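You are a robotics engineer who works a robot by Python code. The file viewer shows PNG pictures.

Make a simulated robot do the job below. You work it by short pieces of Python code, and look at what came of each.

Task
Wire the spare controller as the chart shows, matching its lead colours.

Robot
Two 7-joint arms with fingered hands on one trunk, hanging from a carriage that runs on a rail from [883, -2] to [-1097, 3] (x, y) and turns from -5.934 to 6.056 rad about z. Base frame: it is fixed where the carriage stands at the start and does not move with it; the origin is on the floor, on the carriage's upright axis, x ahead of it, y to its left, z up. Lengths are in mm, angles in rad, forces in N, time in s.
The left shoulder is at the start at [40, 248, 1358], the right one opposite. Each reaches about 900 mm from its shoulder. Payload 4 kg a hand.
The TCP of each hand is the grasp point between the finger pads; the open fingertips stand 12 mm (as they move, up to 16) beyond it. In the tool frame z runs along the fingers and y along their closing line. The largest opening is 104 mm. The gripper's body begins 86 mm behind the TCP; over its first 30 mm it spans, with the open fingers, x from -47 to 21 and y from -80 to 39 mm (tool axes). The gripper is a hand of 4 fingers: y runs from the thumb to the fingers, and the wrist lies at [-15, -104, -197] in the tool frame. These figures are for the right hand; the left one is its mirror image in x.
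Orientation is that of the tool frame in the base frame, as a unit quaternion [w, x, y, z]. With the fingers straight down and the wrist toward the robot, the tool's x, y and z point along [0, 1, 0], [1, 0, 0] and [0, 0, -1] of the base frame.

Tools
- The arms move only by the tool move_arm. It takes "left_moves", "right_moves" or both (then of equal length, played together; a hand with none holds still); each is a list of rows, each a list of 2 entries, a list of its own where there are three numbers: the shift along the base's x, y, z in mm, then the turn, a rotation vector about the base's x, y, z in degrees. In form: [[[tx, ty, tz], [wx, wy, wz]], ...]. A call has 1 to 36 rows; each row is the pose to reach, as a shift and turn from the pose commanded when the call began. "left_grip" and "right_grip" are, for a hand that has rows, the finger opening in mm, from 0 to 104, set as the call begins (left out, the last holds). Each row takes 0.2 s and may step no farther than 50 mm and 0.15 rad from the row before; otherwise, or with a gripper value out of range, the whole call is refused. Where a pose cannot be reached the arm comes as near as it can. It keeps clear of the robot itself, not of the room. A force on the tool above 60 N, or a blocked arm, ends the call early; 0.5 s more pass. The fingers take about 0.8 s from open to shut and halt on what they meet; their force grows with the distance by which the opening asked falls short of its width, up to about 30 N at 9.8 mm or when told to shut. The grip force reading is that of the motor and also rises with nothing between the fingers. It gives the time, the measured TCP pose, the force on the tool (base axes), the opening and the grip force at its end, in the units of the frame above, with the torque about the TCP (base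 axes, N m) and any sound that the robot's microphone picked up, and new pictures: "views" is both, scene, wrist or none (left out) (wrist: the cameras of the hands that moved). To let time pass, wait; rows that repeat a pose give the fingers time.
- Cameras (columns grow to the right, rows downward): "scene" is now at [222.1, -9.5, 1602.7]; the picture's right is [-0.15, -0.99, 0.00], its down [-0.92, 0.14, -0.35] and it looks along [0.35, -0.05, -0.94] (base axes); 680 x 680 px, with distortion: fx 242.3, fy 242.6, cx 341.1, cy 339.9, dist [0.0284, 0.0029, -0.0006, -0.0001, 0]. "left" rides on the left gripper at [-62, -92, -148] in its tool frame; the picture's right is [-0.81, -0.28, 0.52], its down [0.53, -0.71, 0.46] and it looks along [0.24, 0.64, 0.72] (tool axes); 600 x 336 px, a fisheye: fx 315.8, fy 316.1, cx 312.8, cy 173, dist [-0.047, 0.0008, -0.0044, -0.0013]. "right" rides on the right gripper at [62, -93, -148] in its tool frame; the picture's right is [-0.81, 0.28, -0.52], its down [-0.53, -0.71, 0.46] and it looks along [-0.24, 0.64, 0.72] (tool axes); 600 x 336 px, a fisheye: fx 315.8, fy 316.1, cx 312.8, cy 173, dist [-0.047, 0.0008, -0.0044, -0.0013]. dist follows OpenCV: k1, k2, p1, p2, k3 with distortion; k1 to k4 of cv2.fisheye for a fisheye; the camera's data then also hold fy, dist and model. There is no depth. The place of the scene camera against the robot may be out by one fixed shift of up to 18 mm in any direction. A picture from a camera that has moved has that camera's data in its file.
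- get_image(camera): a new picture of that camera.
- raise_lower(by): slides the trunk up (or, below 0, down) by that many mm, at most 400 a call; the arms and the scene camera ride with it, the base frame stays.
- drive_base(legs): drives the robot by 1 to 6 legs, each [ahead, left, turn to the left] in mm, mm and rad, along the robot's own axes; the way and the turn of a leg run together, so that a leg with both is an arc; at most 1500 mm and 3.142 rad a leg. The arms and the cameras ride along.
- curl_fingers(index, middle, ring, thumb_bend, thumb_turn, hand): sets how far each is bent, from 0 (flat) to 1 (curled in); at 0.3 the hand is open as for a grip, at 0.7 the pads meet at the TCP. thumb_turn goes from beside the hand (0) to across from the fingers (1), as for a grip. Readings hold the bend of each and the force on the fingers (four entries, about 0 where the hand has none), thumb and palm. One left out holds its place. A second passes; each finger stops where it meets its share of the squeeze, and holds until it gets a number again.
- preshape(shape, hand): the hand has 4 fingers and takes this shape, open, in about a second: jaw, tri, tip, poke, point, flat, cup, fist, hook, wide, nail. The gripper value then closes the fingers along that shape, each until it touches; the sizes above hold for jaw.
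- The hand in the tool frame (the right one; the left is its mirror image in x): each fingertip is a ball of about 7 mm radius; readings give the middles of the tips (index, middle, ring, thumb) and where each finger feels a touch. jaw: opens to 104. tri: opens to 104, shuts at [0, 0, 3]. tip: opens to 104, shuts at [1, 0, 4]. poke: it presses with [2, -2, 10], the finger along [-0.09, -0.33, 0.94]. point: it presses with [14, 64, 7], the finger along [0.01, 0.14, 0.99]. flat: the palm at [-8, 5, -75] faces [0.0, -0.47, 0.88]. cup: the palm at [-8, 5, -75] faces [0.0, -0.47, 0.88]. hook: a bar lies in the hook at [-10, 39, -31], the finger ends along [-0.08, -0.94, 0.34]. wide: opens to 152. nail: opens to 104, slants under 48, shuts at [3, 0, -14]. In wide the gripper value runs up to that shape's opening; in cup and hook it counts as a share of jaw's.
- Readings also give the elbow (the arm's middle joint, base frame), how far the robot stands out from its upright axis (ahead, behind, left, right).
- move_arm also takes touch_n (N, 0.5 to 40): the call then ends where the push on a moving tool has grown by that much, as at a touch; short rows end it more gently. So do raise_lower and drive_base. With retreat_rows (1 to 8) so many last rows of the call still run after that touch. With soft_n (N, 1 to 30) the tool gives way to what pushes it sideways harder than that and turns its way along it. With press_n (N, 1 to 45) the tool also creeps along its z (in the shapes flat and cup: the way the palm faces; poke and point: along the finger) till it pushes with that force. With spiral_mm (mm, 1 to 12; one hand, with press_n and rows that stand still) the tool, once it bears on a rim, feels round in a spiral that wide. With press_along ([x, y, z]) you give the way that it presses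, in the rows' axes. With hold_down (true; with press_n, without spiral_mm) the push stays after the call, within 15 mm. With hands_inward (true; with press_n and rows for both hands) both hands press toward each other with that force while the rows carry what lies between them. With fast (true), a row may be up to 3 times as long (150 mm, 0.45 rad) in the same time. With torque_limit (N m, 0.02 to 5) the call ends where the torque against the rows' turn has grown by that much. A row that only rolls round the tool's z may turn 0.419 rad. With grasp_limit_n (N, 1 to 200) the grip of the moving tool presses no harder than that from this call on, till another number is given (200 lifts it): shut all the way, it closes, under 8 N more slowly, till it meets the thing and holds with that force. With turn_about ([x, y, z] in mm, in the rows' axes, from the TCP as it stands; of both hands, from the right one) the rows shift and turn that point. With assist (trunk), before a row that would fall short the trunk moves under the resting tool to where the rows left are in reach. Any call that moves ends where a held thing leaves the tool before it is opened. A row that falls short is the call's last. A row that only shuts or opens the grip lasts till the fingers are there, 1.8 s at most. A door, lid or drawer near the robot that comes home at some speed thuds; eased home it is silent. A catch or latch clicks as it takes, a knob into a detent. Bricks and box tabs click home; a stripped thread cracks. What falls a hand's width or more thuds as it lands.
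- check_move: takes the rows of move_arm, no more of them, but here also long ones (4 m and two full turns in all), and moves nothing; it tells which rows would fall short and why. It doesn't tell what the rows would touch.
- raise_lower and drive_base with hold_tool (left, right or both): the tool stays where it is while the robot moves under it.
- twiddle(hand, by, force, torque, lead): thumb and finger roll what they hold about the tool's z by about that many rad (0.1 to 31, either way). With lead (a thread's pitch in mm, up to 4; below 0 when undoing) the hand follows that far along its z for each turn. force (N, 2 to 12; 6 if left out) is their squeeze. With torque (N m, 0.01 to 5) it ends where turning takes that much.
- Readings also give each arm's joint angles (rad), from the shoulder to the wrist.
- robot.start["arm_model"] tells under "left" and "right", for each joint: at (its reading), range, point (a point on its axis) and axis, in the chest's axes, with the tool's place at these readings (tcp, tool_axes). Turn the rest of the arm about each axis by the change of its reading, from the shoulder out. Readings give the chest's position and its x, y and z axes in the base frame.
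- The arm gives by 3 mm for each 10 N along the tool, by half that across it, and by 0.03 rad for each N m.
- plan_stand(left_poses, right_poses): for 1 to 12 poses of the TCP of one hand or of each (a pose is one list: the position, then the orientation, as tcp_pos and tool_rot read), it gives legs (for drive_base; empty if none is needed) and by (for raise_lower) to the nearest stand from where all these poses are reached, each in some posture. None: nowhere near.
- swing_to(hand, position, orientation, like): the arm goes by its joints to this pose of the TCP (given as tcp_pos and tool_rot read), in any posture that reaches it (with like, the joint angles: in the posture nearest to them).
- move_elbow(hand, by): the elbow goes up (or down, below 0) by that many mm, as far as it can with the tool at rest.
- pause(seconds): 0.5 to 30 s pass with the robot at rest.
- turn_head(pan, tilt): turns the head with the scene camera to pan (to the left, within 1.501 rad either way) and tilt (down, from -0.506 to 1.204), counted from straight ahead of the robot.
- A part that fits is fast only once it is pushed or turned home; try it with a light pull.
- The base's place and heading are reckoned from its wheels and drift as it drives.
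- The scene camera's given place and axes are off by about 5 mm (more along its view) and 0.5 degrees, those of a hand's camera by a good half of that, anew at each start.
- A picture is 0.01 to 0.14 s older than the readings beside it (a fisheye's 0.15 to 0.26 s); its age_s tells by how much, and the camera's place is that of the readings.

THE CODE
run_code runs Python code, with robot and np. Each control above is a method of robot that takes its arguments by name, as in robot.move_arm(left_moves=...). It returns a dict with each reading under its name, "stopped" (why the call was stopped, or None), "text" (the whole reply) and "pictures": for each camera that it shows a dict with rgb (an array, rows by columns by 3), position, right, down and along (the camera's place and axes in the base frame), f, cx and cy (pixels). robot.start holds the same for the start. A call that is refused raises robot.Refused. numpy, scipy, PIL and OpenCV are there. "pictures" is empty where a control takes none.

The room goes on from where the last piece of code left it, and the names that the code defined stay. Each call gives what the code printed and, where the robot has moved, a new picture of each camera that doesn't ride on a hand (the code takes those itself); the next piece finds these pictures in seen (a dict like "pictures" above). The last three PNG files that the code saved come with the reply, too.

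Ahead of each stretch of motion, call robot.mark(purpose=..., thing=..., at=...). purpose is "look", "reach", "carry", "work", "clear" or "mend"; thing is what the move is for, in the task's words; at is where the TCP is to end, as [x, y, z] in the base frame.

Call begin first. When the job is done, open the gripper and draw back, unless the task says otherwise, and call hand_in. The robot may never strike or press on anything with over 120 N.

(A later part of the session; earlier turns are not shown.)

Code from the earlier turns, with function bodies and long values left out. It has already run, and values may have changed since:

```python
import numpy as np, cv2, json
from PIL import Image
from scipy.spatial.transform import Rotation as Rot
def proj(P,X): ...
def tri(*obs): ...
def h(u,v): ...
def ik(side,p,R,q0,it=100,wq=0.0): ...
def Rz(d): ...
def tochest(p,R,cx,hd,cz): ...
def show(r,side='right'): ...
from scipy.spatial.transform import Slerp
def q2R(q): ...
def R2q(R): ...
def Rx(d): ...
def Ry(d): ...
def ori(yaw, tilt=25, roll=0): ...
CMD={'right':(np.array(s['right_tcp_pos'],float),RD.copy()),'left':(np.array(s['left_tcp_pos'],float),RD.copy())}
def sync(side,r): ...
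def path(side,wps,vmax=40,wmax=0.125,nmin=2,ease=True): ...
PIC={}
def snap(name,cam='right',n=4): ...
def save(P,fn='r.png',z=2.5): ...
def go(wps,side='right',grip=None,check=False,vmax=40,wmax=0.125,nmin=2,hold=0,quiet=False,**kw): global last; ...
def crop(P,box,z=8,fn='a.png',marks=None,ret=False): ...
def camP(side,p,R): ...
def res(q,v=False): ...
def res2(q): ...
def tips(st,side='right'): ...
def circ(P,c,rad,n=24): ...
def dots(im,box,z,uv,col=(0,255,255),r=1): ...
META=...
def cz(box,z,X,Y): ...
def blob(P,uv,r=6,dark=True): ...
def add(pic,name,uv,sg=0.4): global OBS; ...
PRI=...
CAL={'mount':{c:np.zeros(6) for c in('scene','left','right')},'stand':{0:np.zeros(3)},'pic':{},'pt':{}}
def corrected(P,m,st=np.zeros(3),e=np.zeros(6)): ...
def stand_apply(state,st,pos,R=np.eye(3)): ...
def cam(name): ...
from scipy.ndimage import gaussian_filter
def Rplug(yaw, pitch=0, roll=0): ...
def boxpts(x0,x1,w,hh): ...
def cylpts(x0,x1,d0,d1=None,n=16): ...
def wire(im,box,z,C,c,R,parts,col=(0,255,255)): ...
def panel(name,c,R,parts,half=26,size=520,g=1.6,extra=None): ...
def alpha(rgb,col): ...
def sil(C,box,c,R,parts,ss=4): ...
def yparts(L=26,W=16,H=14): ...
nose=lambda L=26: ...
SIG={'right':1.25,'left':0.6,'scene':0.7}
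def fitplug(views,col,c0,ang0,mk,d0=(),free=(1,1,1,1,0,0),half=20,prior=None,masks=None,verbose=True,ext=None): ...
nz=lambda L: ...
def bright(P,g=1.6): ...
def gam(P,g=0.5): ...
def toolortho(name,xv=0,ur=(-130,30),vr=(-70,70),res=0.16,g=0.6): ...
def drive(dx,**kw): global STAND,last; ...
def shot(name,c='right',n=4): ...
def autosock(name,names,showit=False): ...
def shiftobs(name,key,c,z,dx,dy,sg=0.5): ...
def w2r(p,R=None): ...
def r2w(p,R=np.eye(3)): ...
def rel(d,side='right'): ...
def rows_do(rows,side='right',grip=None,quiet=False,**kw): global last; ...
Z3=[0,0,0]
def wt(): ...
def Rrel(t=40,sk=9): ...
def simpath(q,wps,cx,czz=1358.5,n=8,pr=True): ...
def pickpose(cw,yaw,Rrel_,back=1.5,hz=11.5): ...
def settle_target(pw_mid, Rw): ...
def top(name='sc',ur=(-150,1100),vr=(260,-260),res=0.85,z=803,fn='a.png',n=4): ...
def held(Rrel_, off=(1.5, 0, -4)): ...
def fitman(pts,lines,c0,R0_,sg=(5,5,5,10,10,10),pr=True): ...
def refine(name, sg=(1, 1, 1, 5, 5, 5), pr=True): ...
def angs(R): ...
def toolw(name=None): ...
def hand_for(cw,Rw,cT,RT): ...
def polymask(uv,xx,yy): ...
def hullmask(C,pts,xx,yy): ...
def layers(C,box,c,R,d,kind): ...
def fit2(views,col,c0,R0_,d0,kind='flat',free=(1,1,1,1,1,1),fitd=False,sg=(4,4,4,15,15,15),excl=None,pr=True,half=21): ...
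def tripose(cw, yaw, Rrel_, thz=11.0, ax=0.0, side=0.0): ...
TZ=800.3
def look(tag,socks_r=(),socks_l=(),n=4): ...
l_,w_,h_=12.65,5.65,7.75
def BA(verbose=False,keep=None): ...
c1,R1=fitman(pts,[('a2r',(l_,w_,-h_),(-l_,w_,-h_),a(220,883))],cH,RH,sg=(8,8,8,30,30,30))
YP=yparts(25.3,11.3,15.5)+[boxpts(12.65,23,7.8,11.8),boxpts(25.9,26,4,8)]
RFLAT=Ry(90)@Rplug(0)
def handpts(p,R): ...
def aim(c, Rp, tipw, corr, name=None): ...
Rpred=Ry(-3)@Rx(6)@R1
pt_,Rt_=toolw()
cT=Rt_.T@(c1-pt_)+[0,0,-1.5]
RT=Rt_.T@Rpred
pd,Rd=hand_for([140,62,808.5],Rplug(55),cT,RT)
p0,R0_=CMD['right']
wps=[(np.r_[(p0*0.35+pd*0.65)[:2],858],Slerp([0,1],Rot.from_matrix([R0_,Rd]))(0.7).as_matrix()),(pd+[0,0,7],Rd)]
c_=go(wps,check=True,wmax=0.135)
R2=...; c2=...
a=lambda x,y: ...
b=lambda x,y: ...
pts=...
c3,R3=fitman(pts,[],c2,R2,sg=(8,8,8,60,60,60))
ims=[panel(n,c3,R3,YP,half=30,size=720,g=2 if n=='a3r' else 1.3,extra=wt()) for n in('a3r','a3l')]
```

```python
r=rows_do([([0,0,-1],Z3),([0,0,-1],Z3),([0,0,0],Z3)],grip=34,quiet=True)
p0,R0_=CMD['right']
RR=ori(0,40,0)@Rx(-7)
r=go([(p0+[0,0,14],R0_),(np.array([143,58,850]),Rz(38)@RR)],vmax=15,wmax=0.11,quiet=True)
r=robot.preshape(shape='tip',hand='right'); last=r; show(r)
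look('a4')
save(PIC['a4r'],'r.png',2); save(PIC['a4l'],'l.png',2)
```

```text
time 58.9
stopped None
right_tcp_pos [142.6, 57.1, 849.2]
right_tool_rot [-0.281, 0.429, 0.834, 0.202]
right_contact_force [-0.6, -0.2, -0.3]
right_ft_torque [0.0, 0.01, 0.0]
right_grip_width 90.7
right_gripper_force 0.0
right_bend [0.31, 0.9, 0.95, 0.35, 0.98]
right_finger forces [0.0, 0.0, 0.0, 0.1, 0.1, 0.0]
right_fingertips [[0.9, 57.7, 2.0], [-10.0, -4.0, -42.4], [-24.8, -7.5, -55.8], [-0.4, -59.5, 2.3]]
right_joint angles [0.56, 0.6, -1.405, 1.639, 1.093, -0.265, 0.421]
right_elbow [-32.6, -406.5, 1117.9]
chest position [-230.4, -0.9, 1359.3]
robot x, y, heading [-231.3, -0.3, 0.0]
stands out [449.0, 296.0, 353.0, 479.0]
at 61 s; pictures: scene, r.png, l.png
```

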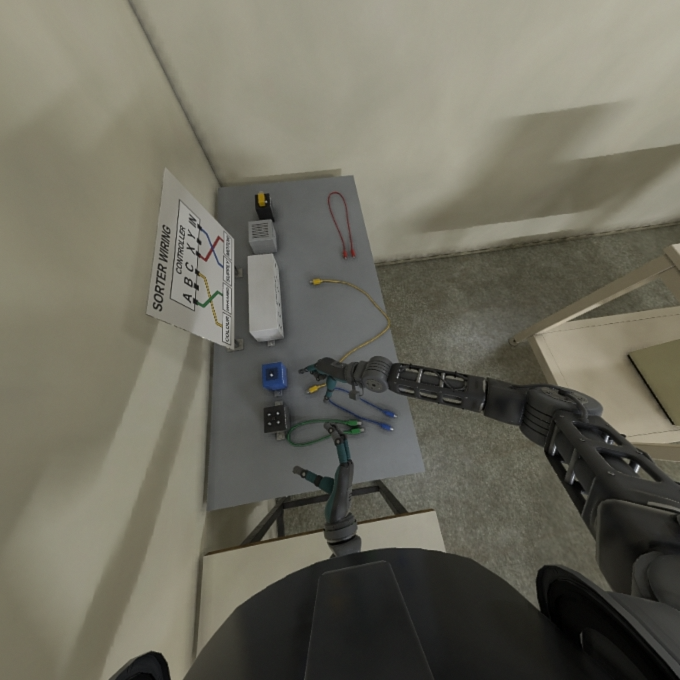

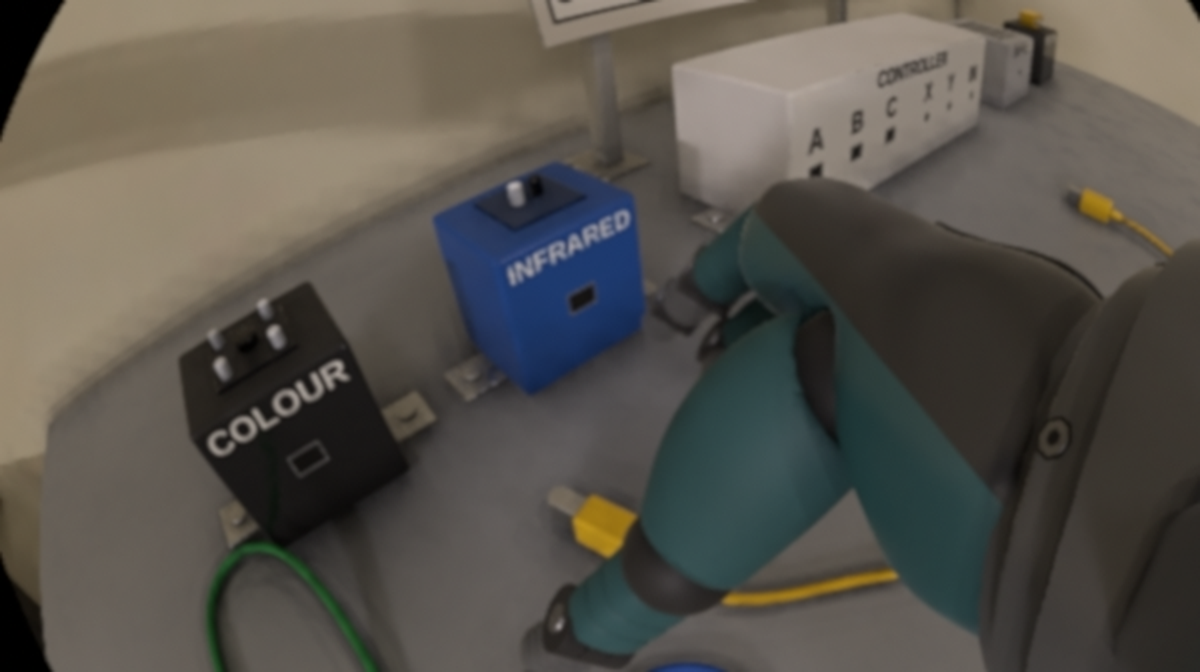

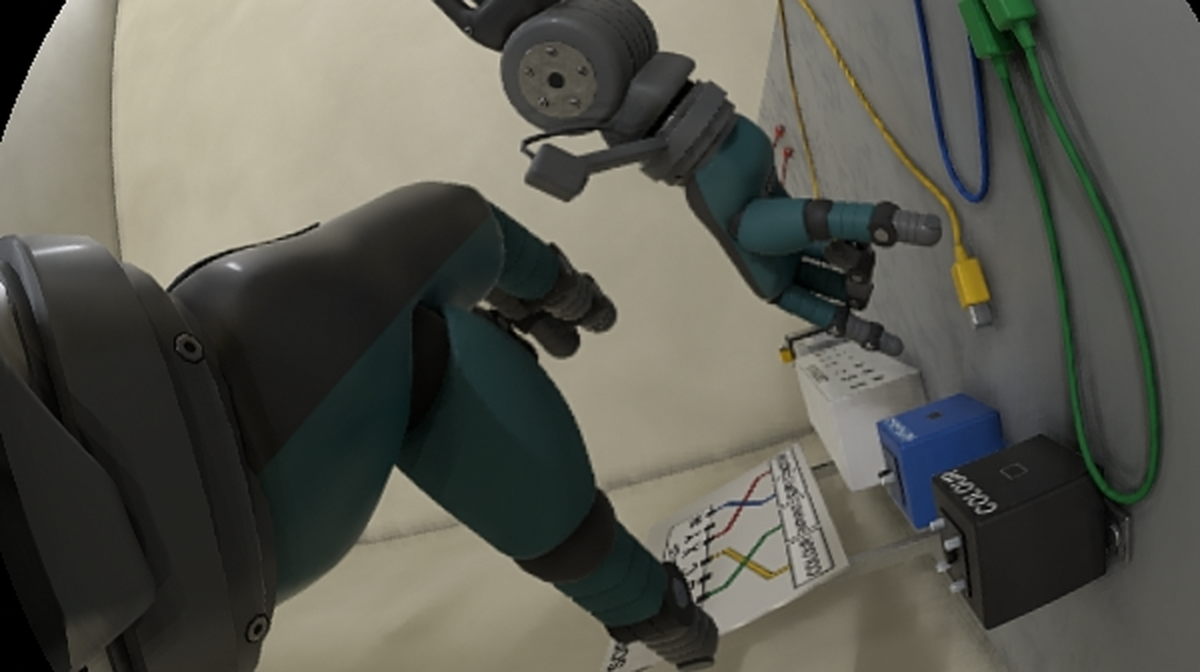

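```python
from scipy.optimize import minimize
def sockfit(name,n,srch=4):
    # matches a drawn port (dark hole, light rim) to the picture; gives the pixel of its middle
    C=cam(name); X0=np.array(CAL['pt'].get(n,PRI[n]),float); uv=proj(C,X0)[0]; px=C['f']/np.linalg.norm(X0-C['position'])
    flat=n in('A','B','C','INF','COL')
    def outl(g):
        if flat: return np.array([[x*(6.3+g),0,z*(4.3+g)] for x,z in((1,1),(1,-1),(-1,-1),(-1,1))])
        t=np.linspace(0,2*np.pi,20,endpoint=False); return np.c_[(3+g)*np.cos(t),0*t,(3+g)*np.sin(t)]
    pi_,po=proj(C,X0+outl(0)),proj(C,X0+outl(0.9)); pw=proj(C,X0+outl(4.5))
    x0,y0=np.floor(po.min(0)-srch-5).astype(int); x1,y1=np.ceil(po.max(0)+srch+5).astype(int)
    if x0<0 or y0<0 or x1>C['rgb'].shape[1] or y1>C['rgb'].shape[0]:
        x0,y0=max(x0,0),max(y0,0); x1,y1=min(x1,C['rgb'].shape[1]),min(y1,C['rgb'].shape[0])
        if not(x0+2<uv[0]<x1-3 and y0+2<uv[1]<y1-3): return None
    g=C['rgb'][y0:y1,x0:x1].astype(float).mean(2); yy,xx=np.mgrid[y0:y1:.5,x0:x1:.5]; xx=xx-.25; yy=yy-.25; sgm=SIG[META[name][0]]
    dn=lambda m:m.reshape(m.shape[0]//2,2,-1,2).mean((1,3)); Y,Xg=np.mgrid[0:y1-y0,0:x1-x0]
    def cost(d):
        i=gaussian_filter(dn(polymask(pi_+d,xx,yy)),sgm); o=gaussian_filter(dn(polymask(po+d,xx,yy)),sgm); w=np.clip(gaussian_filter(dn(polymask(pw+d,xx,yy)),sgm)*1.5,0,1).ravel()
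        B=np.c_[np.ones(g.size),Xg.ravel(),Y.ravel()]*w[:,None]; A=np.c_[B,i.ravel()*w,(o-i).ravel()*w]; b=g.ravel()*w
        k=np.linalg.lstsq(A,b,rcond=None)[0]; r1=((A@k-b)**2).sum(); r0=((B@np.linalg.lstsq(B,b,rcond=None)[0]-b)**2).sum()
        bad=(k[3]>3 and n not in('COL','MOT')) or (n in('COL','MOT') and k[4]<0)
        return r1/(r0+1e-9)+(1 if bad else 0)
    G=[(cost(np.array([i,j],float)),i,j) for i in range(-srch,srch+1) for j in range(-srch,srch+1)]; _,i,j=min(G)
    o=minimize(cost,[i,j],method='Nelder-Mead',options=dict(xatol=.03,fatol=1e-4,initial_simplex=[[i,j],[i+.5,j],[i,j+.5]]))
    return uv+o.x,o.x,o.fun
def autosock(name,names,srch=4,thr=0.35):
    print(name,end=': ')
    for n in names:
        r=sockfit(name,n,srch)
        if r is None: print(n,'out',end='; '); continue
        ok=r[2]<thr; print(n,np.round(r[1],1),'q%.2f'%r[2],'' if ok else 'REJ',end='; ')
        if ok: add(name,n,r[0],0.25)
    print()
autosock('a4r',['COL','INF','B','C']); autosock('a4l',['COL','INF','A'],2); autosock('a2r',['COL'],2); autosock('a2l',['COL','INF','A'],2)
BA(); X=CAL['pt']
FD=(25.3,11.3,15.5)
g0=tri((cam('a4r'),(303,264)),(cam('a4l'),(485,141)))[0]; print(g0)
cP,RP,_=fit2(['a4r','a4l'],'y',g0,Rplug(25),FD,free=(1,1,1,0,0,1),excl={'a4r':[[(319,250),(340,250),(340,300),(300,300),(312,272)]]})
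print(angs(RP))
ims=[panel(n,cP,RP,YP,half=32,size=700,g=1.5) for n in('a4r','a4l')]
Image.fromarray(np.hstack(ims)).save('b.png')
```

```text
a4r: COL [2.5 0.9] q0.04 ; INF [2.3 0.6] q0.01 ; B [1.4 0.2] q0.02 ; C [1.4 0.1] q0.03 ; 
a4l: COL [-0.1 -0.6] q0.13 ; INF [ 0.  -0.4] q0.04 ; A [0.1 0. ] q0.08 ; 
a2r: COL [-0. -0.] q0.12 ; 
a2l: COL [-0.  0.] q0.10 ; INF [0. 0.] q0.03 ; A [-0.   0.3] q0.09 ; 
cost 38.2 mount {'scene': array([-0.84,  0.13, -3.27,  1.21, -0.44, -2.13]), 'left': array([ 1.26,  0.8 , -3.63,  0.16, -2.96,  1.93]), 'right': array([ 1.58,  2.72,  1.73, -0.53,  1.37,  3.18])} stand [ 1.58 -0.24  1.08]
{'A': array([357.92, 143.38, 838.14]), 'B': array([402.82, 143.33, 838.14]), 'C': array([447.76, 143.29, 838.16]), 'X': array([507.65, 143.29, 838.16]), 'Y': array([552.61, 143.38, 838.08]), 'IN': array([604.55, 143.4 , 838.16]), 'INF': array([192.71, 143.49, 837.99]), 'SUP': array([762.62, 143.39, 838.27]), 'COL': array([ 63.09, 143.44, 838.  ])}
[137.78  61.86 811.47]
c [139.47  60.7  810.54] moved [ 1.69 -1.16 -0.93  0.    0.   -7.32] dims (25.3, 11.3, 15.5) cost 7.3
[17.7  0.  90. ]
at 61 s; pictures: b.png
```

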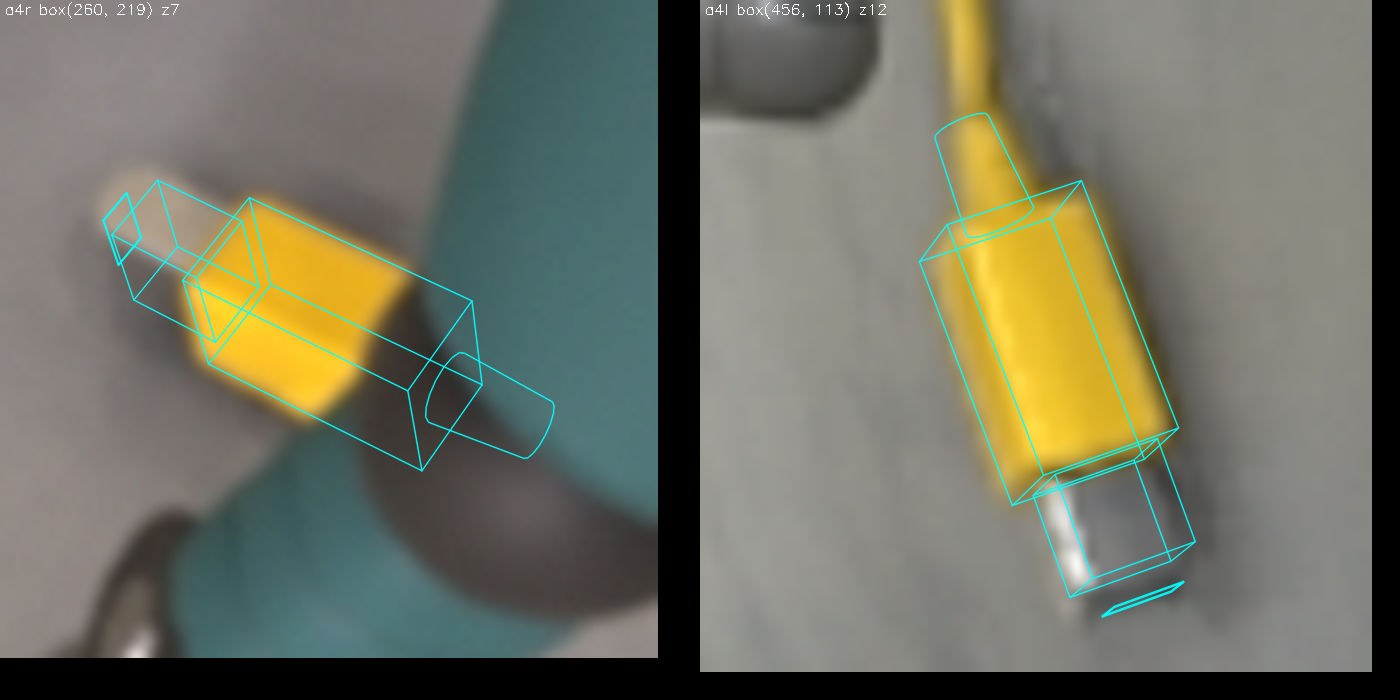

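```python
yawP=17.0
def tippose(cw,yaw,Rrel_,thz=11.3,ax=-1.0,side=0.0):
    R=Rz(yaw)@Rrel_; f=Rz(yaw)@[0,1,0]; n=Rz(yaw)@[1,0,0]
    m=R@np.array([0.4,0.3,3.5]); th=R@np.array([0.3,-11,2.4])
    p=np.array([cw[0],cw[1],0])+f*ax+n*side-m*[1,1,0]; p[2]=TZ+thz-th[2]
    return w2r(p,R)
pg,Rg=tippose(cP,yawP,RR,thz=12.3,ax=-0.5); print(pg)
robot.mark(purpose='reach',thing='yellow lead plug',at=[float(v) for v in pg])
c_=go([(pg+[0,0,15],Rg),(pg,Rg)],check=True,vmax=6,wmax=0.08)
r=go([(pg+[0,0,15],Rg)],grip=22,vmax=5,wmax=0.08,hold=2)
look('a5',['COL','INF'],['COL','INF','A'])
print('tips in plug frame',(wt()-[cP[0],cP[1],TZ])@Rplug(yawP))
ims=[panel(n,cP,RP,YP,half=40,size=700,g=1.5,extra=wt()) for n in('a5r','a5l')]
Image.fromarray(np.hstack(ims)).save('b.png')
```

```text
[138.14  57.45 815.26]
8 rows: every row is in reach
right fingertips at the last pose, as now bent (base frame): [[196.0, 71.0, 818.0], [140.0, 19.0, 844.0], [142.0, 1.0, 840.0], [82.0, 45.0, 808.0]]
time 63.4
stopped None
right_tcp_pos [137.8, 57.3, 828.4]
right_tool_rot [-0.238, 0.572, 0.744, 0.25]
right_contact_force [0.0, 0.4, -0.2]
right_ft_torque [0.04, 0.01, 0.03]
right_grip_width 20.4
right_gripper_force 0.0
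right_bend [0.61, 0.93, 0.95, 0.62, 1.0]
right_finger forces [0.0, 0.1, 0.0, 0.0, 0.0, 0.0]
right_fingertips [[-0.2, 17.9, 4.3], [-9.2, -3.1, -46.5], [-24.8, -7.5, -55.8], [-0.4, -18.3, 3.1]]
right_joint angles [-0.016, 0.408, -0.859, 1.712, 0.316, -0.401, 0.801]
right_elbow [-176.3, -355.1, 1050.6]
chest position [-230.4, -0.9, 1359.3]
robot x, y, heading [-231.3, -0.3, 0.0]
stands out [420.0, 296.0, 353.0, 435.0]
* left_mean force [0.12, 0.2, -0.1]
* right_mean force [0.06, -0.16, -0.08]
* right joints allow a turn about the tool's z of [0.873, -5.411]
cmd [138.14  57.45 830.26] rot err deg [-0.08 -0.39  0.36]
a5r: COL [-1.1  0.1] q0.03 ; INF [-1.2 -0.1] q0.01 ; 
a5r pic err [ 0.26 -0.2  -0.13 -1.19  0.02 -2.05] res px [ 0. -0.  0.  0.]
a5l: COL [ 0.1 -0.2] q0.14 ; INF [ 0.2 -0.2] q0.04 ; A [0.1 0.1] q0.09 ; 
a5l pic err [-0.2   0.25  0.03  0.79 -0.26 -0.68] res px [ 0.   0.  -0.   0.1 -0.  -0.1]
tips in plug frame [[ -1.76 -17.2   26.48]
 [-39.49   9.79  57.32]
 [-57.07  15.16  53.98]
 [ -0.08  18.88  23.66]]
at 63 s; pictures: scene, b.png
```

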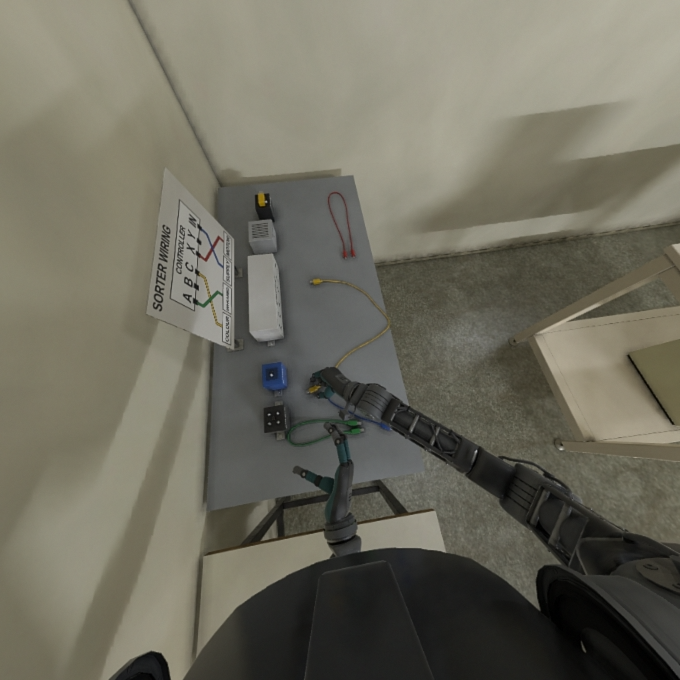

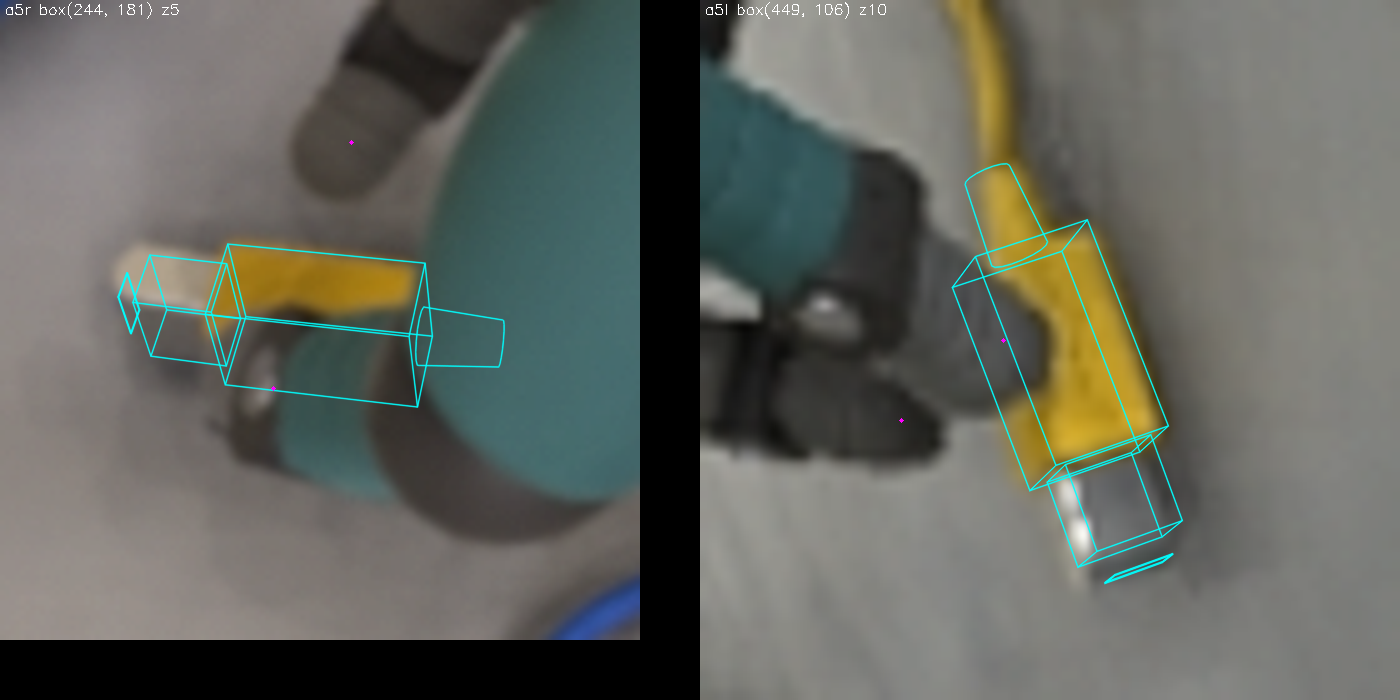

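```python
n_=Rz(yawP)@[1,0,0]
r=rows_do([(n_*0.6+[0,0,-z],Z3) for z in(5,9.5,12,13.5,15)],touch_n=2.2,quiet=True); print(r['stopped'],r['right_finger forces'],r.get('right_touch'))
print('tips in plug frame',(wt()-[cP[0],cP[1],TZ])@Rplug(yawP))
r=rows_do([(Z3,Z3),([0,0,-0.4],Z3),([0,0,-0.4],Z3)],grip=6)
print('tips in plug frame',(wt()-[cP[0],cP[1],TZ])@Rplug(yawP))
look('a6',['COL','INF'],['COL','INF','A'])
ims=[panel(n,cP,RP,YP,half=40,size=700,g=1.5,extra=wt()) for n in('a6r','a6l')]
Image.fromarray(np.hstack(ims)).save('b.png')
```

```text
None [0.0, 0.0, 0.0, 0.0, 1.3, 0.0] [None, None, None, [-5.1, -20.9, 12.3]]
tips in plug frame [[ -1.61 -19.44  11.28]
 [-39.33   7.55  42.12]
 [-56.92  12.92  38.78]
 [  0.07  16.63   8.46]]
time 66.4
stopped None
right_tcp_pos [139.6, 58.1, 813.0]
right_tool_rot [-0.238, 0.572, 0.744, 0.25]
right_contact_force [0.6, -0.5, -0.2]
right_ft_torque [0.01, -0.01, 0.02]
right_grip_width 8.6
right_gripper_force 5.6
right_bend [0.66, 0.98, 1.0, 0.67, 1.0]
right_finger forces [4.1, 0.0, 0.0, 0.0, 4.2, 0.0]
right_fingertips [[0.7, 11.3, 4.0], [-8.9, -2.9, -56.1], [-24.5, -5.7, -63.1], [0.7, -13.2, 3.3]]
right_joint angles [-0.003, 0.398, -0.873, 1.656, 0.326, -0.361, 0.791]
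right_elbow [-170.2, -352.4, 1049.9]
chest position [-230.4, -0.9, 1359.3]
robot x, y, heading [-231.3, -0.3, 0.0]
stands out [421.0, 296.0, 353.0, 432.0]
* right_touch [[0.6, 7.1, 3.6], None, None, [-0.5, -6.6, 3.9]]
* right joints allow a turn about the tool's z of [0.873, -5.411]
tips in plug frame [[ -0.54 -12.56  11.23]
 [-45.14   8.82  49.44]
 [-61.38  12.31  44.51]
 [  0.77  11.84   9.32]]
a6r: COL [ 0.6 -0.8] q0.03 ; INF [ 0.9 -1.3] q0.01 ; 
a6r pic err [-0.05  0.49 -0.41 -0.17  3.01  1.29] res px [ 0.  -0.  -0.   0.1]
a6l: COL [ 0.1 -0.2] q0.13 ; INF [ 0.2 -0.2] q0.04 ; A [0.2 0.1] q0.09 ; 
a6l pic err [-0.19  0.24  0.06  0.85 -0.29 -0.88] res px [ 0.   0.  -0.   0.1  0.  -0.1]
at 66 s; pictures: scene, b.png
```

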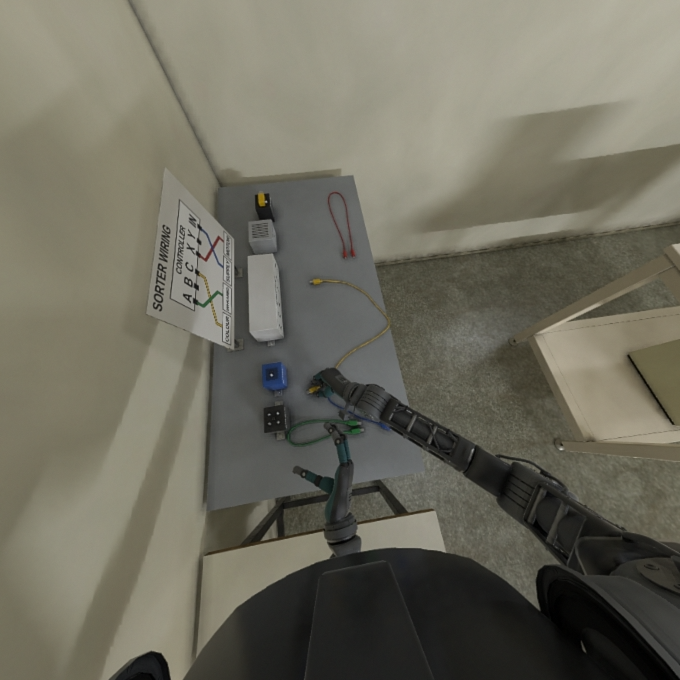

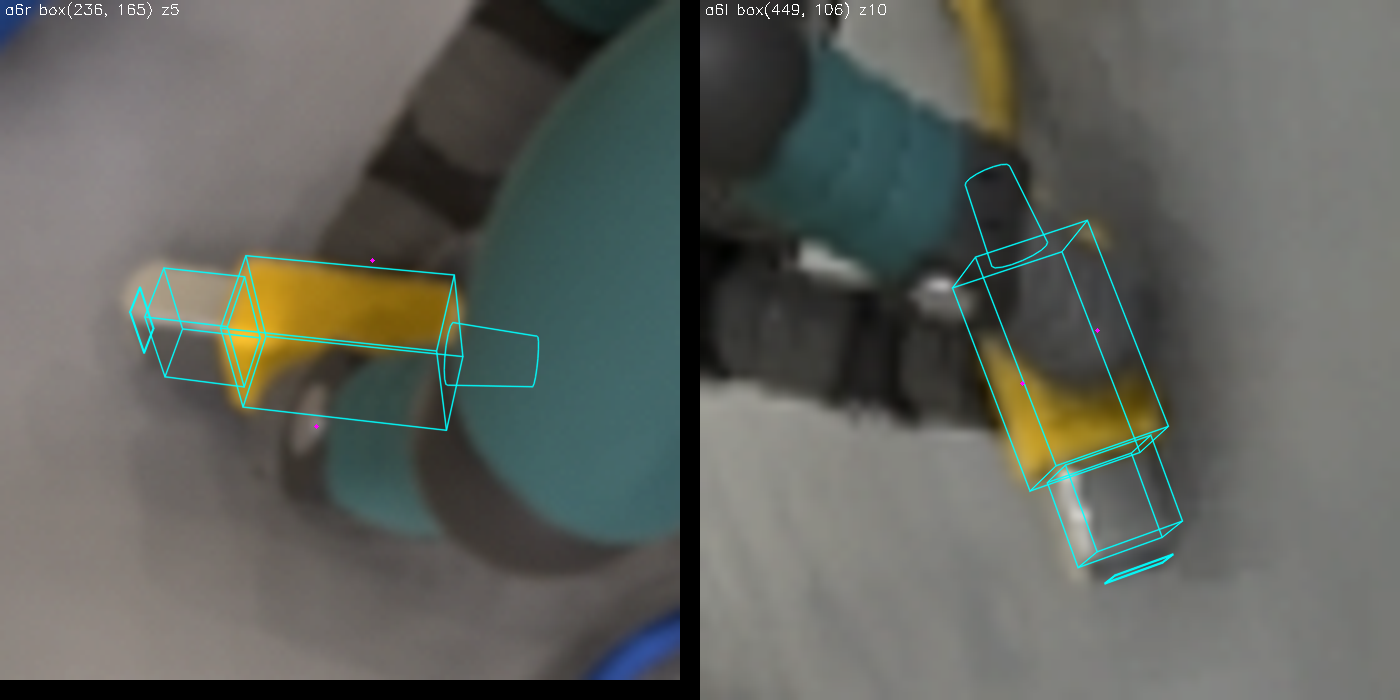

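```python
pt_,Rt_=toolw('a6r'); cT=Rt_.T@(cP-pt_); RT=Rt_.T@Rplug(16.5); print(cT)
pi_,Ri=hand_for(X['COL']+[0,-26-22,7],RFLAT,cT,RT); print(pi_)
p0,R0_=CMD['right']; sl=Slerp([0,1],Rot.from_matrix([R0_,Ri]))
robot.mark(purpose='carry',thing='yellow lead plug to the COLOUR sensor',at=[float(v) for v in pi_+[0,35,-7]])
wps=[(p0+[0,0,14],R0_),(p0+[-8,2,36],sl(0.2).as_matrix()),(np.r_[(0.3*p0+0.7*pi_)[:2],858],sl(0.8).as_matrix()),(pi_,Ri)]
rows,end=path('right',wps,30,0.125); rows=[[Z3,Z3]]+rows+[rows[-1]]
c_=robot.check_move(right_moves=rows); print(c_['text'])
if 'every row' in c_['text']:
    r=rows_do(rows,grip=2.9)
    look('a7',['COL'],['COL','A'])
    p,R=toolw('a7r'); c2=p+R@cT; R2=R@RT
    ims=[panel(n,c2+R2[:,0]*12,R2,None,half=42,size=760,g=2 if n=='a7r' else 1.4) for n in('a7r','a7l')]
    Image.fromarray(np.hstack(ims)).save('a.png')
    ims=[panel(n,c2,R2,YP,half=32,size=720,g=2 if n=='a7r' else 1.4,extra=wt()) for n in('a7r','a7l')]
    Image.fromarray(np.hstack(ims)).save('b.png'); save(PIC['a7l'],'l.png',2)
```

```text
[-1.87 -1.94  3.51]
[ 65.66  94.43 843.49]
every row is in reach
right fingertips at the last pose, as now bent (base frame): [[65.0, 97.0, 831.0], [103.0, 52.0, 852.0], [98.0, 35.0, 855.0], [63.0, 97.0, 855.0]]
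time 70.4
stopped None
right_tcp_pos [66.2, 93.8, 842.9]
right_tool_rot [-0.605, 0.674, 0.321, -0.278]
right_contact_force [-0.5, 1.1, 0.0]
right_ft_torque [-0.02, -0.02, -0.02]
right_grip_width 6.7
right_gripper_force 11.8
right_bend [0.67, 1.0, 1.0, 0.68, 1.0]
right_finger forces [11.8, 0.0, 0.0, 0.0, 11.8, 0.0]
right_fingertips [[2.1, 11.0, 4.3], [-8.3, -1.4, -58.5], [-24.9, -4.1, -66.0], [1.0, -11.7, 2.6]]
right_joint angles [0.298, 0.058, -0.752, 1.223, 1.04, -1.593, 1.309]
right_elbow [-71.1, -243.0, 1058.5]
chest position [-230.4, -0.9, 1358.6]
robot x, y, heading [-231.3, -0.3, 0.0]
stands out [491.0, 296.0, 353.0, 324.0]
* right_touch [[0.5, 7.7, 3.9], None, None, [0.4, -5.9, 3.6]]
* right joints allow a turn about the tool's z of [0.873, -1.92]
a7r: COL [-1.2  0.7] q0.22 ; 
a7r pic err [ 0.05 -0.32 -0.31 -1.64 -1.24  1.03] res px [ 0. -0.]
a7l: COL [ 0.2 -0.2] q0.14 ; A [0.2 0.1] q0.09 ; 
a7l pic err [-0.18  0.23  0.09  0.9  -0.13 -1.07] res px [ 0.  0. -0. -0.]
at 70 s; pictures: scene, a.png, b.png, l.png
```

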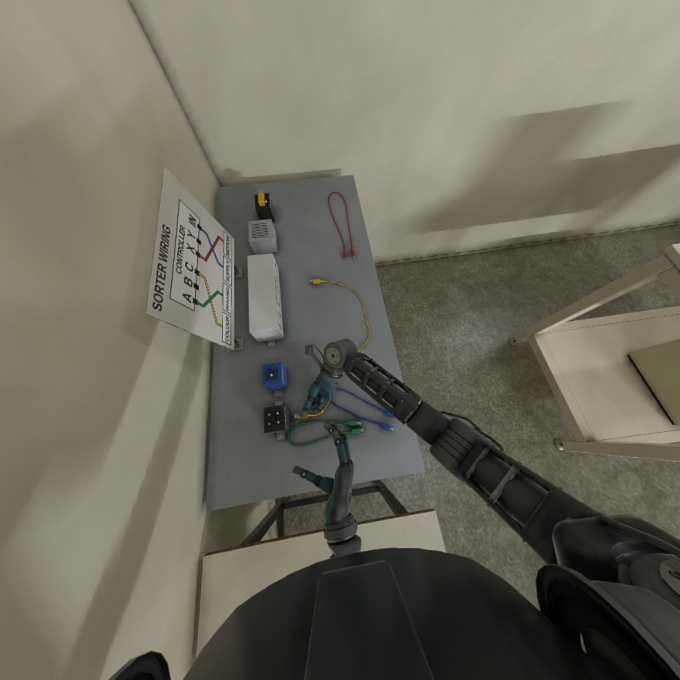

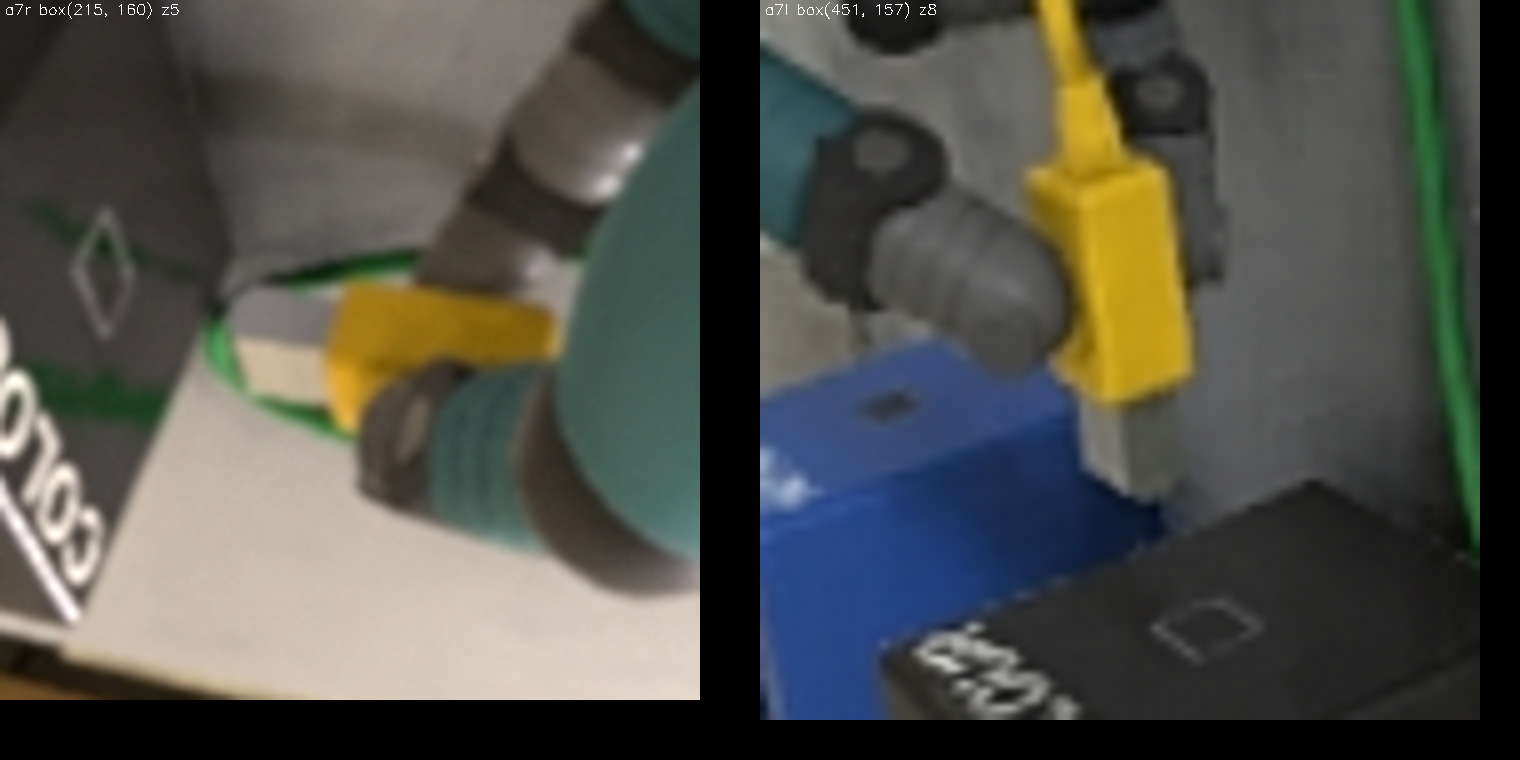

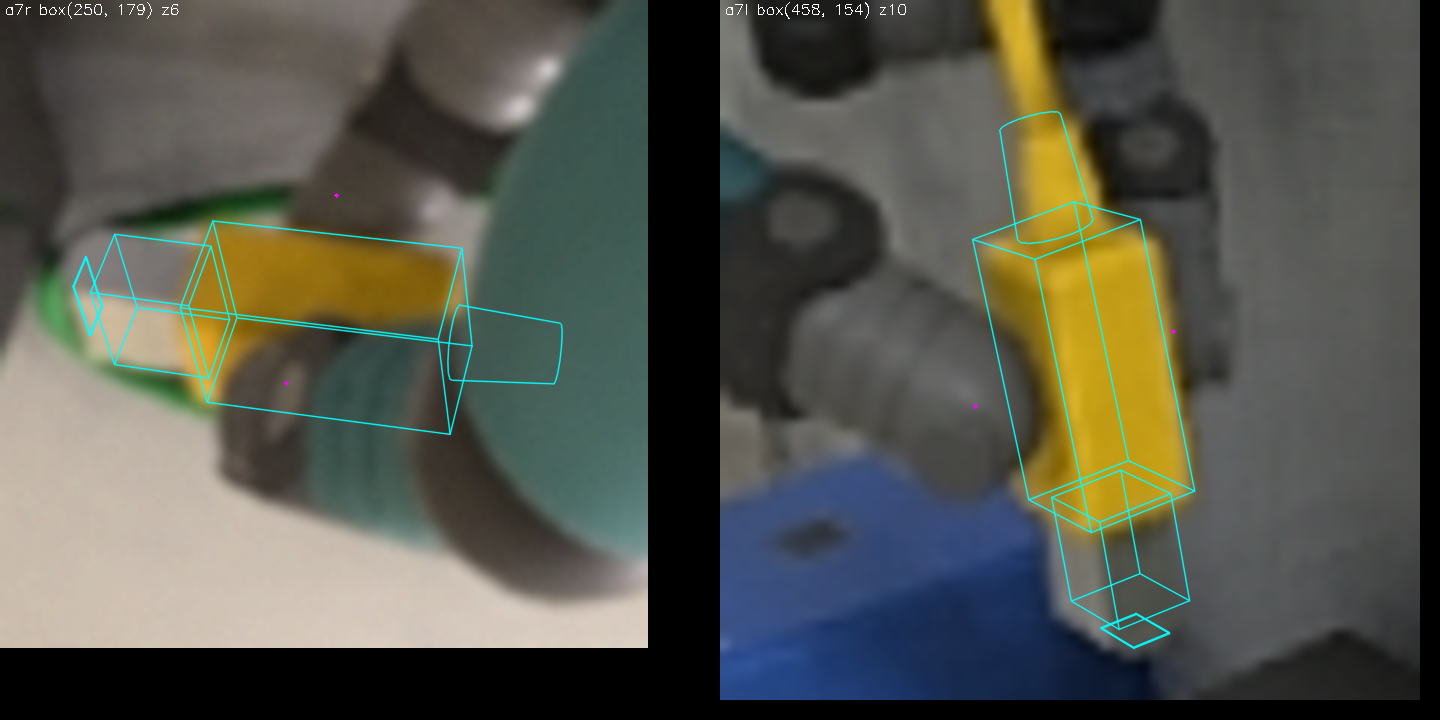

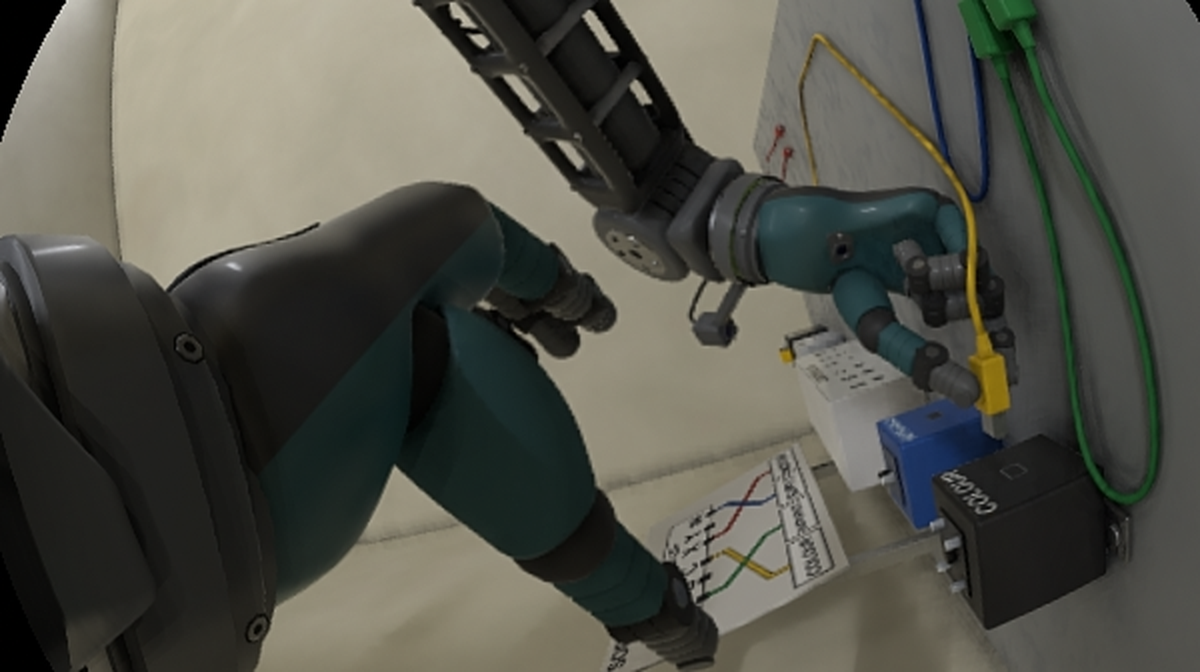

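```python
THR=[(283,241),(291.5,232),(304,228.5),(318,229),(325,218),(358,179),(358,290),(283,290)]
def thumbex(name,rad=8.5):
    C=cam(name); st=C['state']; T=stand_apply(st,CAL['stand'][META[name][1]],tips(st))[0]; R=q2R(st['right_tool_rot'])
    uv=np.vstack([circ(C,T[3]+R@[0,-1.5,0],rad),circ(C,T[3]+R@[0,-10,-22],rad+1.5)]); return uv[cv2.convexHull(uv.astype(np.float32),returnPoints=False)[:,0]]
def fitheld(tag,col,c0,R0_,d=FD,kind='flat',**kw):
    return fit2([tag+'r',tag+'l'],col,c0,R0_,d,kind,excl={tag+'r':[THR],tag+'l':[thumbex(tag+'l')]},**kw)[:2]
c1,R1=fitheld('a7','y',c2,R2); print(angs(R1),'tip-socket',c1+R1@[26.5,0,0]-X['COL'])
a=lambda x,y:cz((250,179),6,x,y); b=lambda x,y:cz((458,154),10,x-720,y)
pts=[('a7r',(l_,-w_,h_),a(207,222)),('a7r',(l_,w_,h_),a(178,312)),('a7r',(l_,w_,-h_),a(197,402)),('a7r',(-l_,-w_,h_),a(455,256)),('a7r',(24,3.9,5.9),a(72,296)),('a7r',(24,3.9,-5.9),a(95,362)),
('a7l',(l_,w_,-h_),b(1088,540)),('a7l',(l_,-w_,-h_),b(1192,500)),('a7l',(-l_,w_,-h_),b(1046,272)),('a7l',(-l_,-w_,-h_),b(1155,236)),('a7l',(-l_,w_,h_),b(978,250)),('a7l',(l_,w_,h_),b(1015,497)),('a7l',(24,3.9,-5.9),b(1113,648)),('a7l',(24,3.9,5.9),b(1057,615))]
c1m,R1m=fitman(pts,[],c2,R2,sg=(8,8,8,30,30,30)); print(c1m,angs(R1m),'tip-socket',c1m+R1m@[26.5,0,0]-X['COL'])
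YP=yparts(25.3,11.3,15.5)+[boxpts(12.65,24,7.8,11.8),boxpts(26.4,26.5,4.5,8.5)]
ims=[panel(n,c,R,YP,half=30,size=600,g=2 if n=='a7r' else 1.5) for c,R in((c1,R1),(c1m,R1m)) for n in('a7r','a7l')]
Image.fromarray(np.vstack([np.hstack(ims[:2]),np.hstack(ims[2:])])).save('b.png')
```

```text
c [ 60.32  96.44 844.02] moved [-0.66  0.72  0.12  1.59  0.85 -5.79] dims (25.3, 11.3, 15.5) cost 4.7
[-5.5  1.5 -0.9] tip-socket [ -0.2  -20.64   6.71]
shift in plug axes [ 0.68  0.24 -0.37] rot [-2.67 -3.56  1.68] res [-0.5  0.4 -0.5  0.7 -0.1 -0.1  0.9 -0.3  0.5 -0.6 -0.6 -0.2  0.3  0.6 -0.2  0.7  0.3 -0.3 -0.7 -0.6 -0.4 -1.6  0.8  1.1 -0.3  0.1  0.3 -0.2]
[ 60.6   96.39 844.15] [-3.3  1.7  2.6] tip-socket [ -0.98 -20.6    6.93]
at 70 s; pictures: b.png
```

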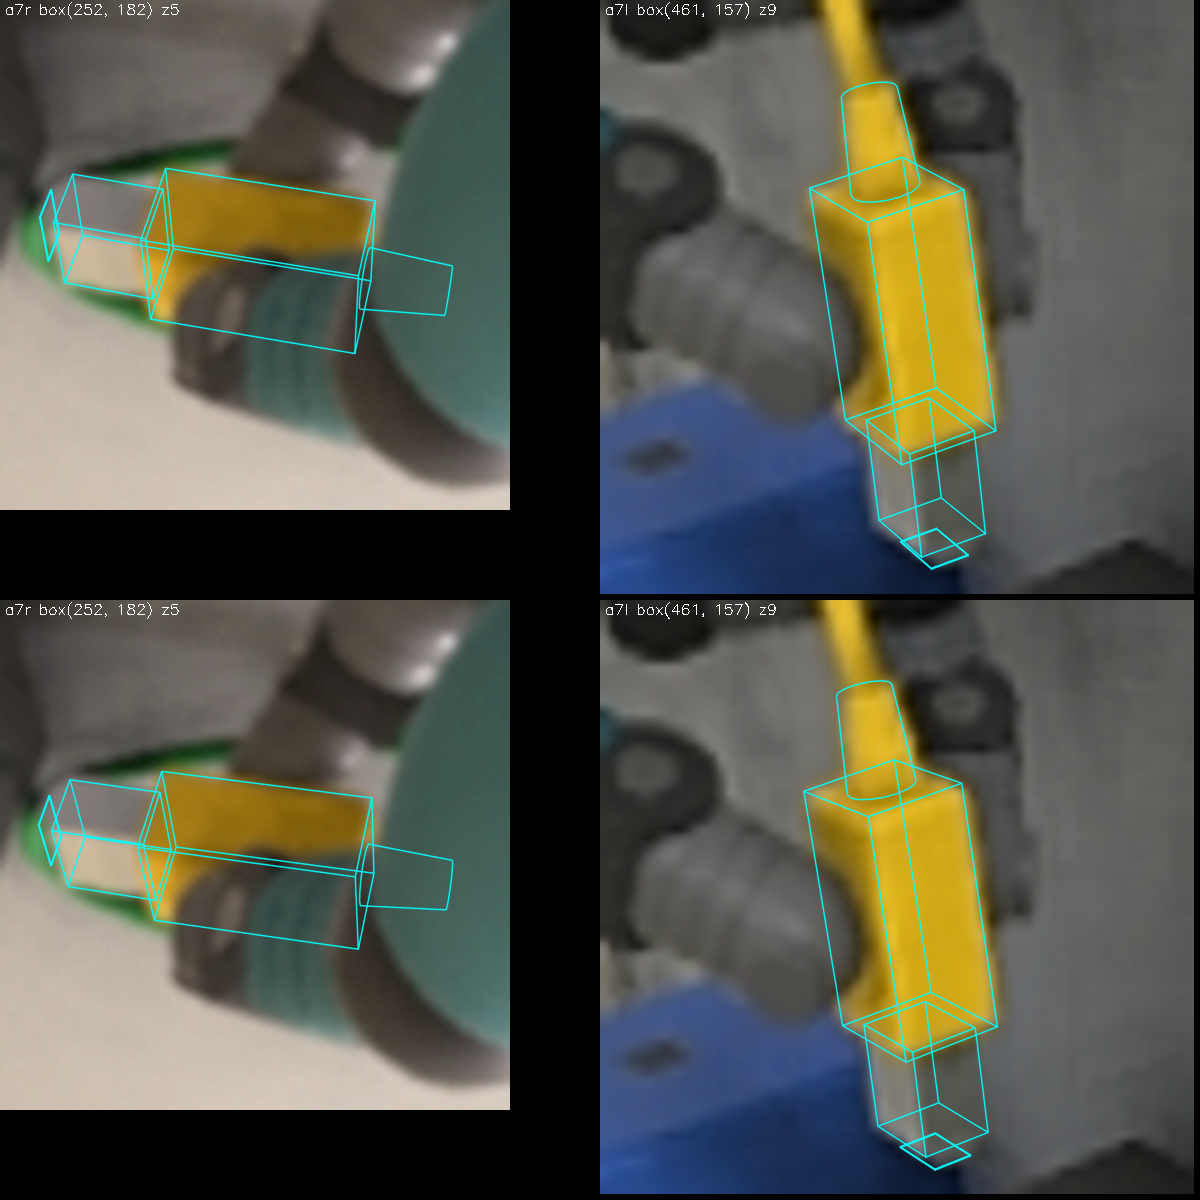

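```python
def aim2(c,Rp,tipw,Rdes=None,frac=1.0,tipx=26.5):
    p,R=toolw(); tip=c+Rp@[tipx,0,0]
    if Rdes is None: corr=np.eye(3)
    else: corr=Rot.from_rotvec(Rot.from_matrix(Rdes@Rp.T).as_rotvec()*frac).as_matrix()
    d=np.array(tipw,float)-tip+(tip-p)-corr@(tip-p)
    return (CMD['right'][0]+d,corr@CMD['right'][1])
Ravg=Rot.from_matrix([R1,R1m,R1m]).mean().as_matrix(); cavg=(c1+2*c1m)/3
tg=aim2(cavg,Ravg,X['COL']+[0,-3,0],RFLAT)
r=go([(tg[0]+[0,-7,0.8],tg[1]),tg],vmax=7,hold=1,touch_n=4)
look('a8',['COL'],['COL','A'])
p,R=toolw('a7r'); cT=R.T@(cavg-p); RT=R.T@Ravg
def heldnow(tag):
    p,R=toolw(tag+'r'); return p+R@cT,R@RT
def sockpts(n):
    Xn=CAL['pt'][n]
    if n in('A','B','C','INF','COL'): return np.array([[x*6.7,0,z*4.7] for x in(-1,1) for z in(-1,1)])+Xn
    t=np.linspace(0,2*np.pi,8,endpoint=False); return np.c_[3.3*np.cos(t),0*t,3.3*np.sin(t)]+Xn
def review(tag,c,R,parts,sock,fn='b.png',half=30,gr=2.0,gl=1.6,sh=8):
    ims=[]
    for P_ in(parts,None):
        for n in(tag+'r',tag+'l'):
            ims.append(panel(n,c+R[:,0]*sh,R,[q-[sh,0,0] for q in P_] if P_ else None,half=half,size=640,g=gr if n[-1]=='r' else gl,extra=sockpts(sock) if P_ and sock else None))
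    Image.fromarray(np.vstack([np.hstack(ims[:2]),np.hstack(ims[2:])])).save(fn)
c2,R2=heldnow('a8'); print('by hand pose',angs(R2),c2+R2@[26.5,0,0]-X['COL'])
c1,R1=fitheld('a8','y',c2,R2,sg=(4,4,4,1.5,1.5,1.5)); print(angs(R1),'tip-socket',c1+R1@[26.5,0,0]-X['COL'])
review('a8',c1,R1,YP,'COL')
```

```text
time 71.7
stopped None
right_tcp_pos [70.0, 113.1, 836.0]
right_tool_rot [-0.588, 0.669, 0.33, -0.312]
right_contact_force [0.5, 0.3, 0.3]
right_ft_torque [-0.04, 0.0, 0.01]
right_grip_width 6.3
right_gripper_force 11.1
right_bend [0.66, 1.0, 1.0, 0.68, 1.0]
right_finger forces [12.0, 0.0, 0.0, 0.0, 11.9, 0.2]
right_fingertips [[2.1, 11.0, 4.3], [-8.3, -1.4, -58.5], [-24.9, -4.1, -66.0], [1.0, -10.7, 3.1]]
right_joint angles [0.38, -0.031, -0.789, 1.054, 1.028, -1.614, 1.271]
right_elbow [-49.3, -214.5, 1062.7]
chest position [-230.4, -0.9, 1358.6]
robot x, y, heading [-231.3, -0.3, 0.0]
stands out [506.0, 296.0, 353.0, 316.0]
* right_touch [[0.9, 8.0, 3.4], None, None, [1.2, -6.4, 4.8]]
* right joints allow a turn about the tool's z of [0.524, -1.745]
cmd [ 68.37 112.44 837.26] rot err deg [-0.24 -0.06 -0.13]
a8r: COL [3.4 4.2] q0.71 REJ; 
Traceback (most recent call last):
  File "code44", line 10, in look
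    if sk: autosock(nm,sk); refine(nm)
                            ~~~~~~^^^^
  File "code36", line 9, in refine
    o=least_squares(f,np.zeros(6),loss='soft_l1',f_scale=2); CAL['pic'][name]=o.x
  File "code36", line 8, in f
    return np.r_[((proj(C,[CAL['pt'][o[1]] for o in ob])-[o[2] for o in ob])/0.25).ravel(),e/np.array(sg)]
                   ~~~~^^^^^^^^^^^^^^^^^^^^^^^^^^^^^^^^^
  File "code3", line 14, in proj
    X=np.atleast_2d(np.array(X,float)); c=(X-P['position'])@Rof(P)
                                           ~^~~~~~~~~~~~~~
ValueError: operands could not be broadcast together with shapes (1,0) (3,)
at 72 s; pictures: scene
```

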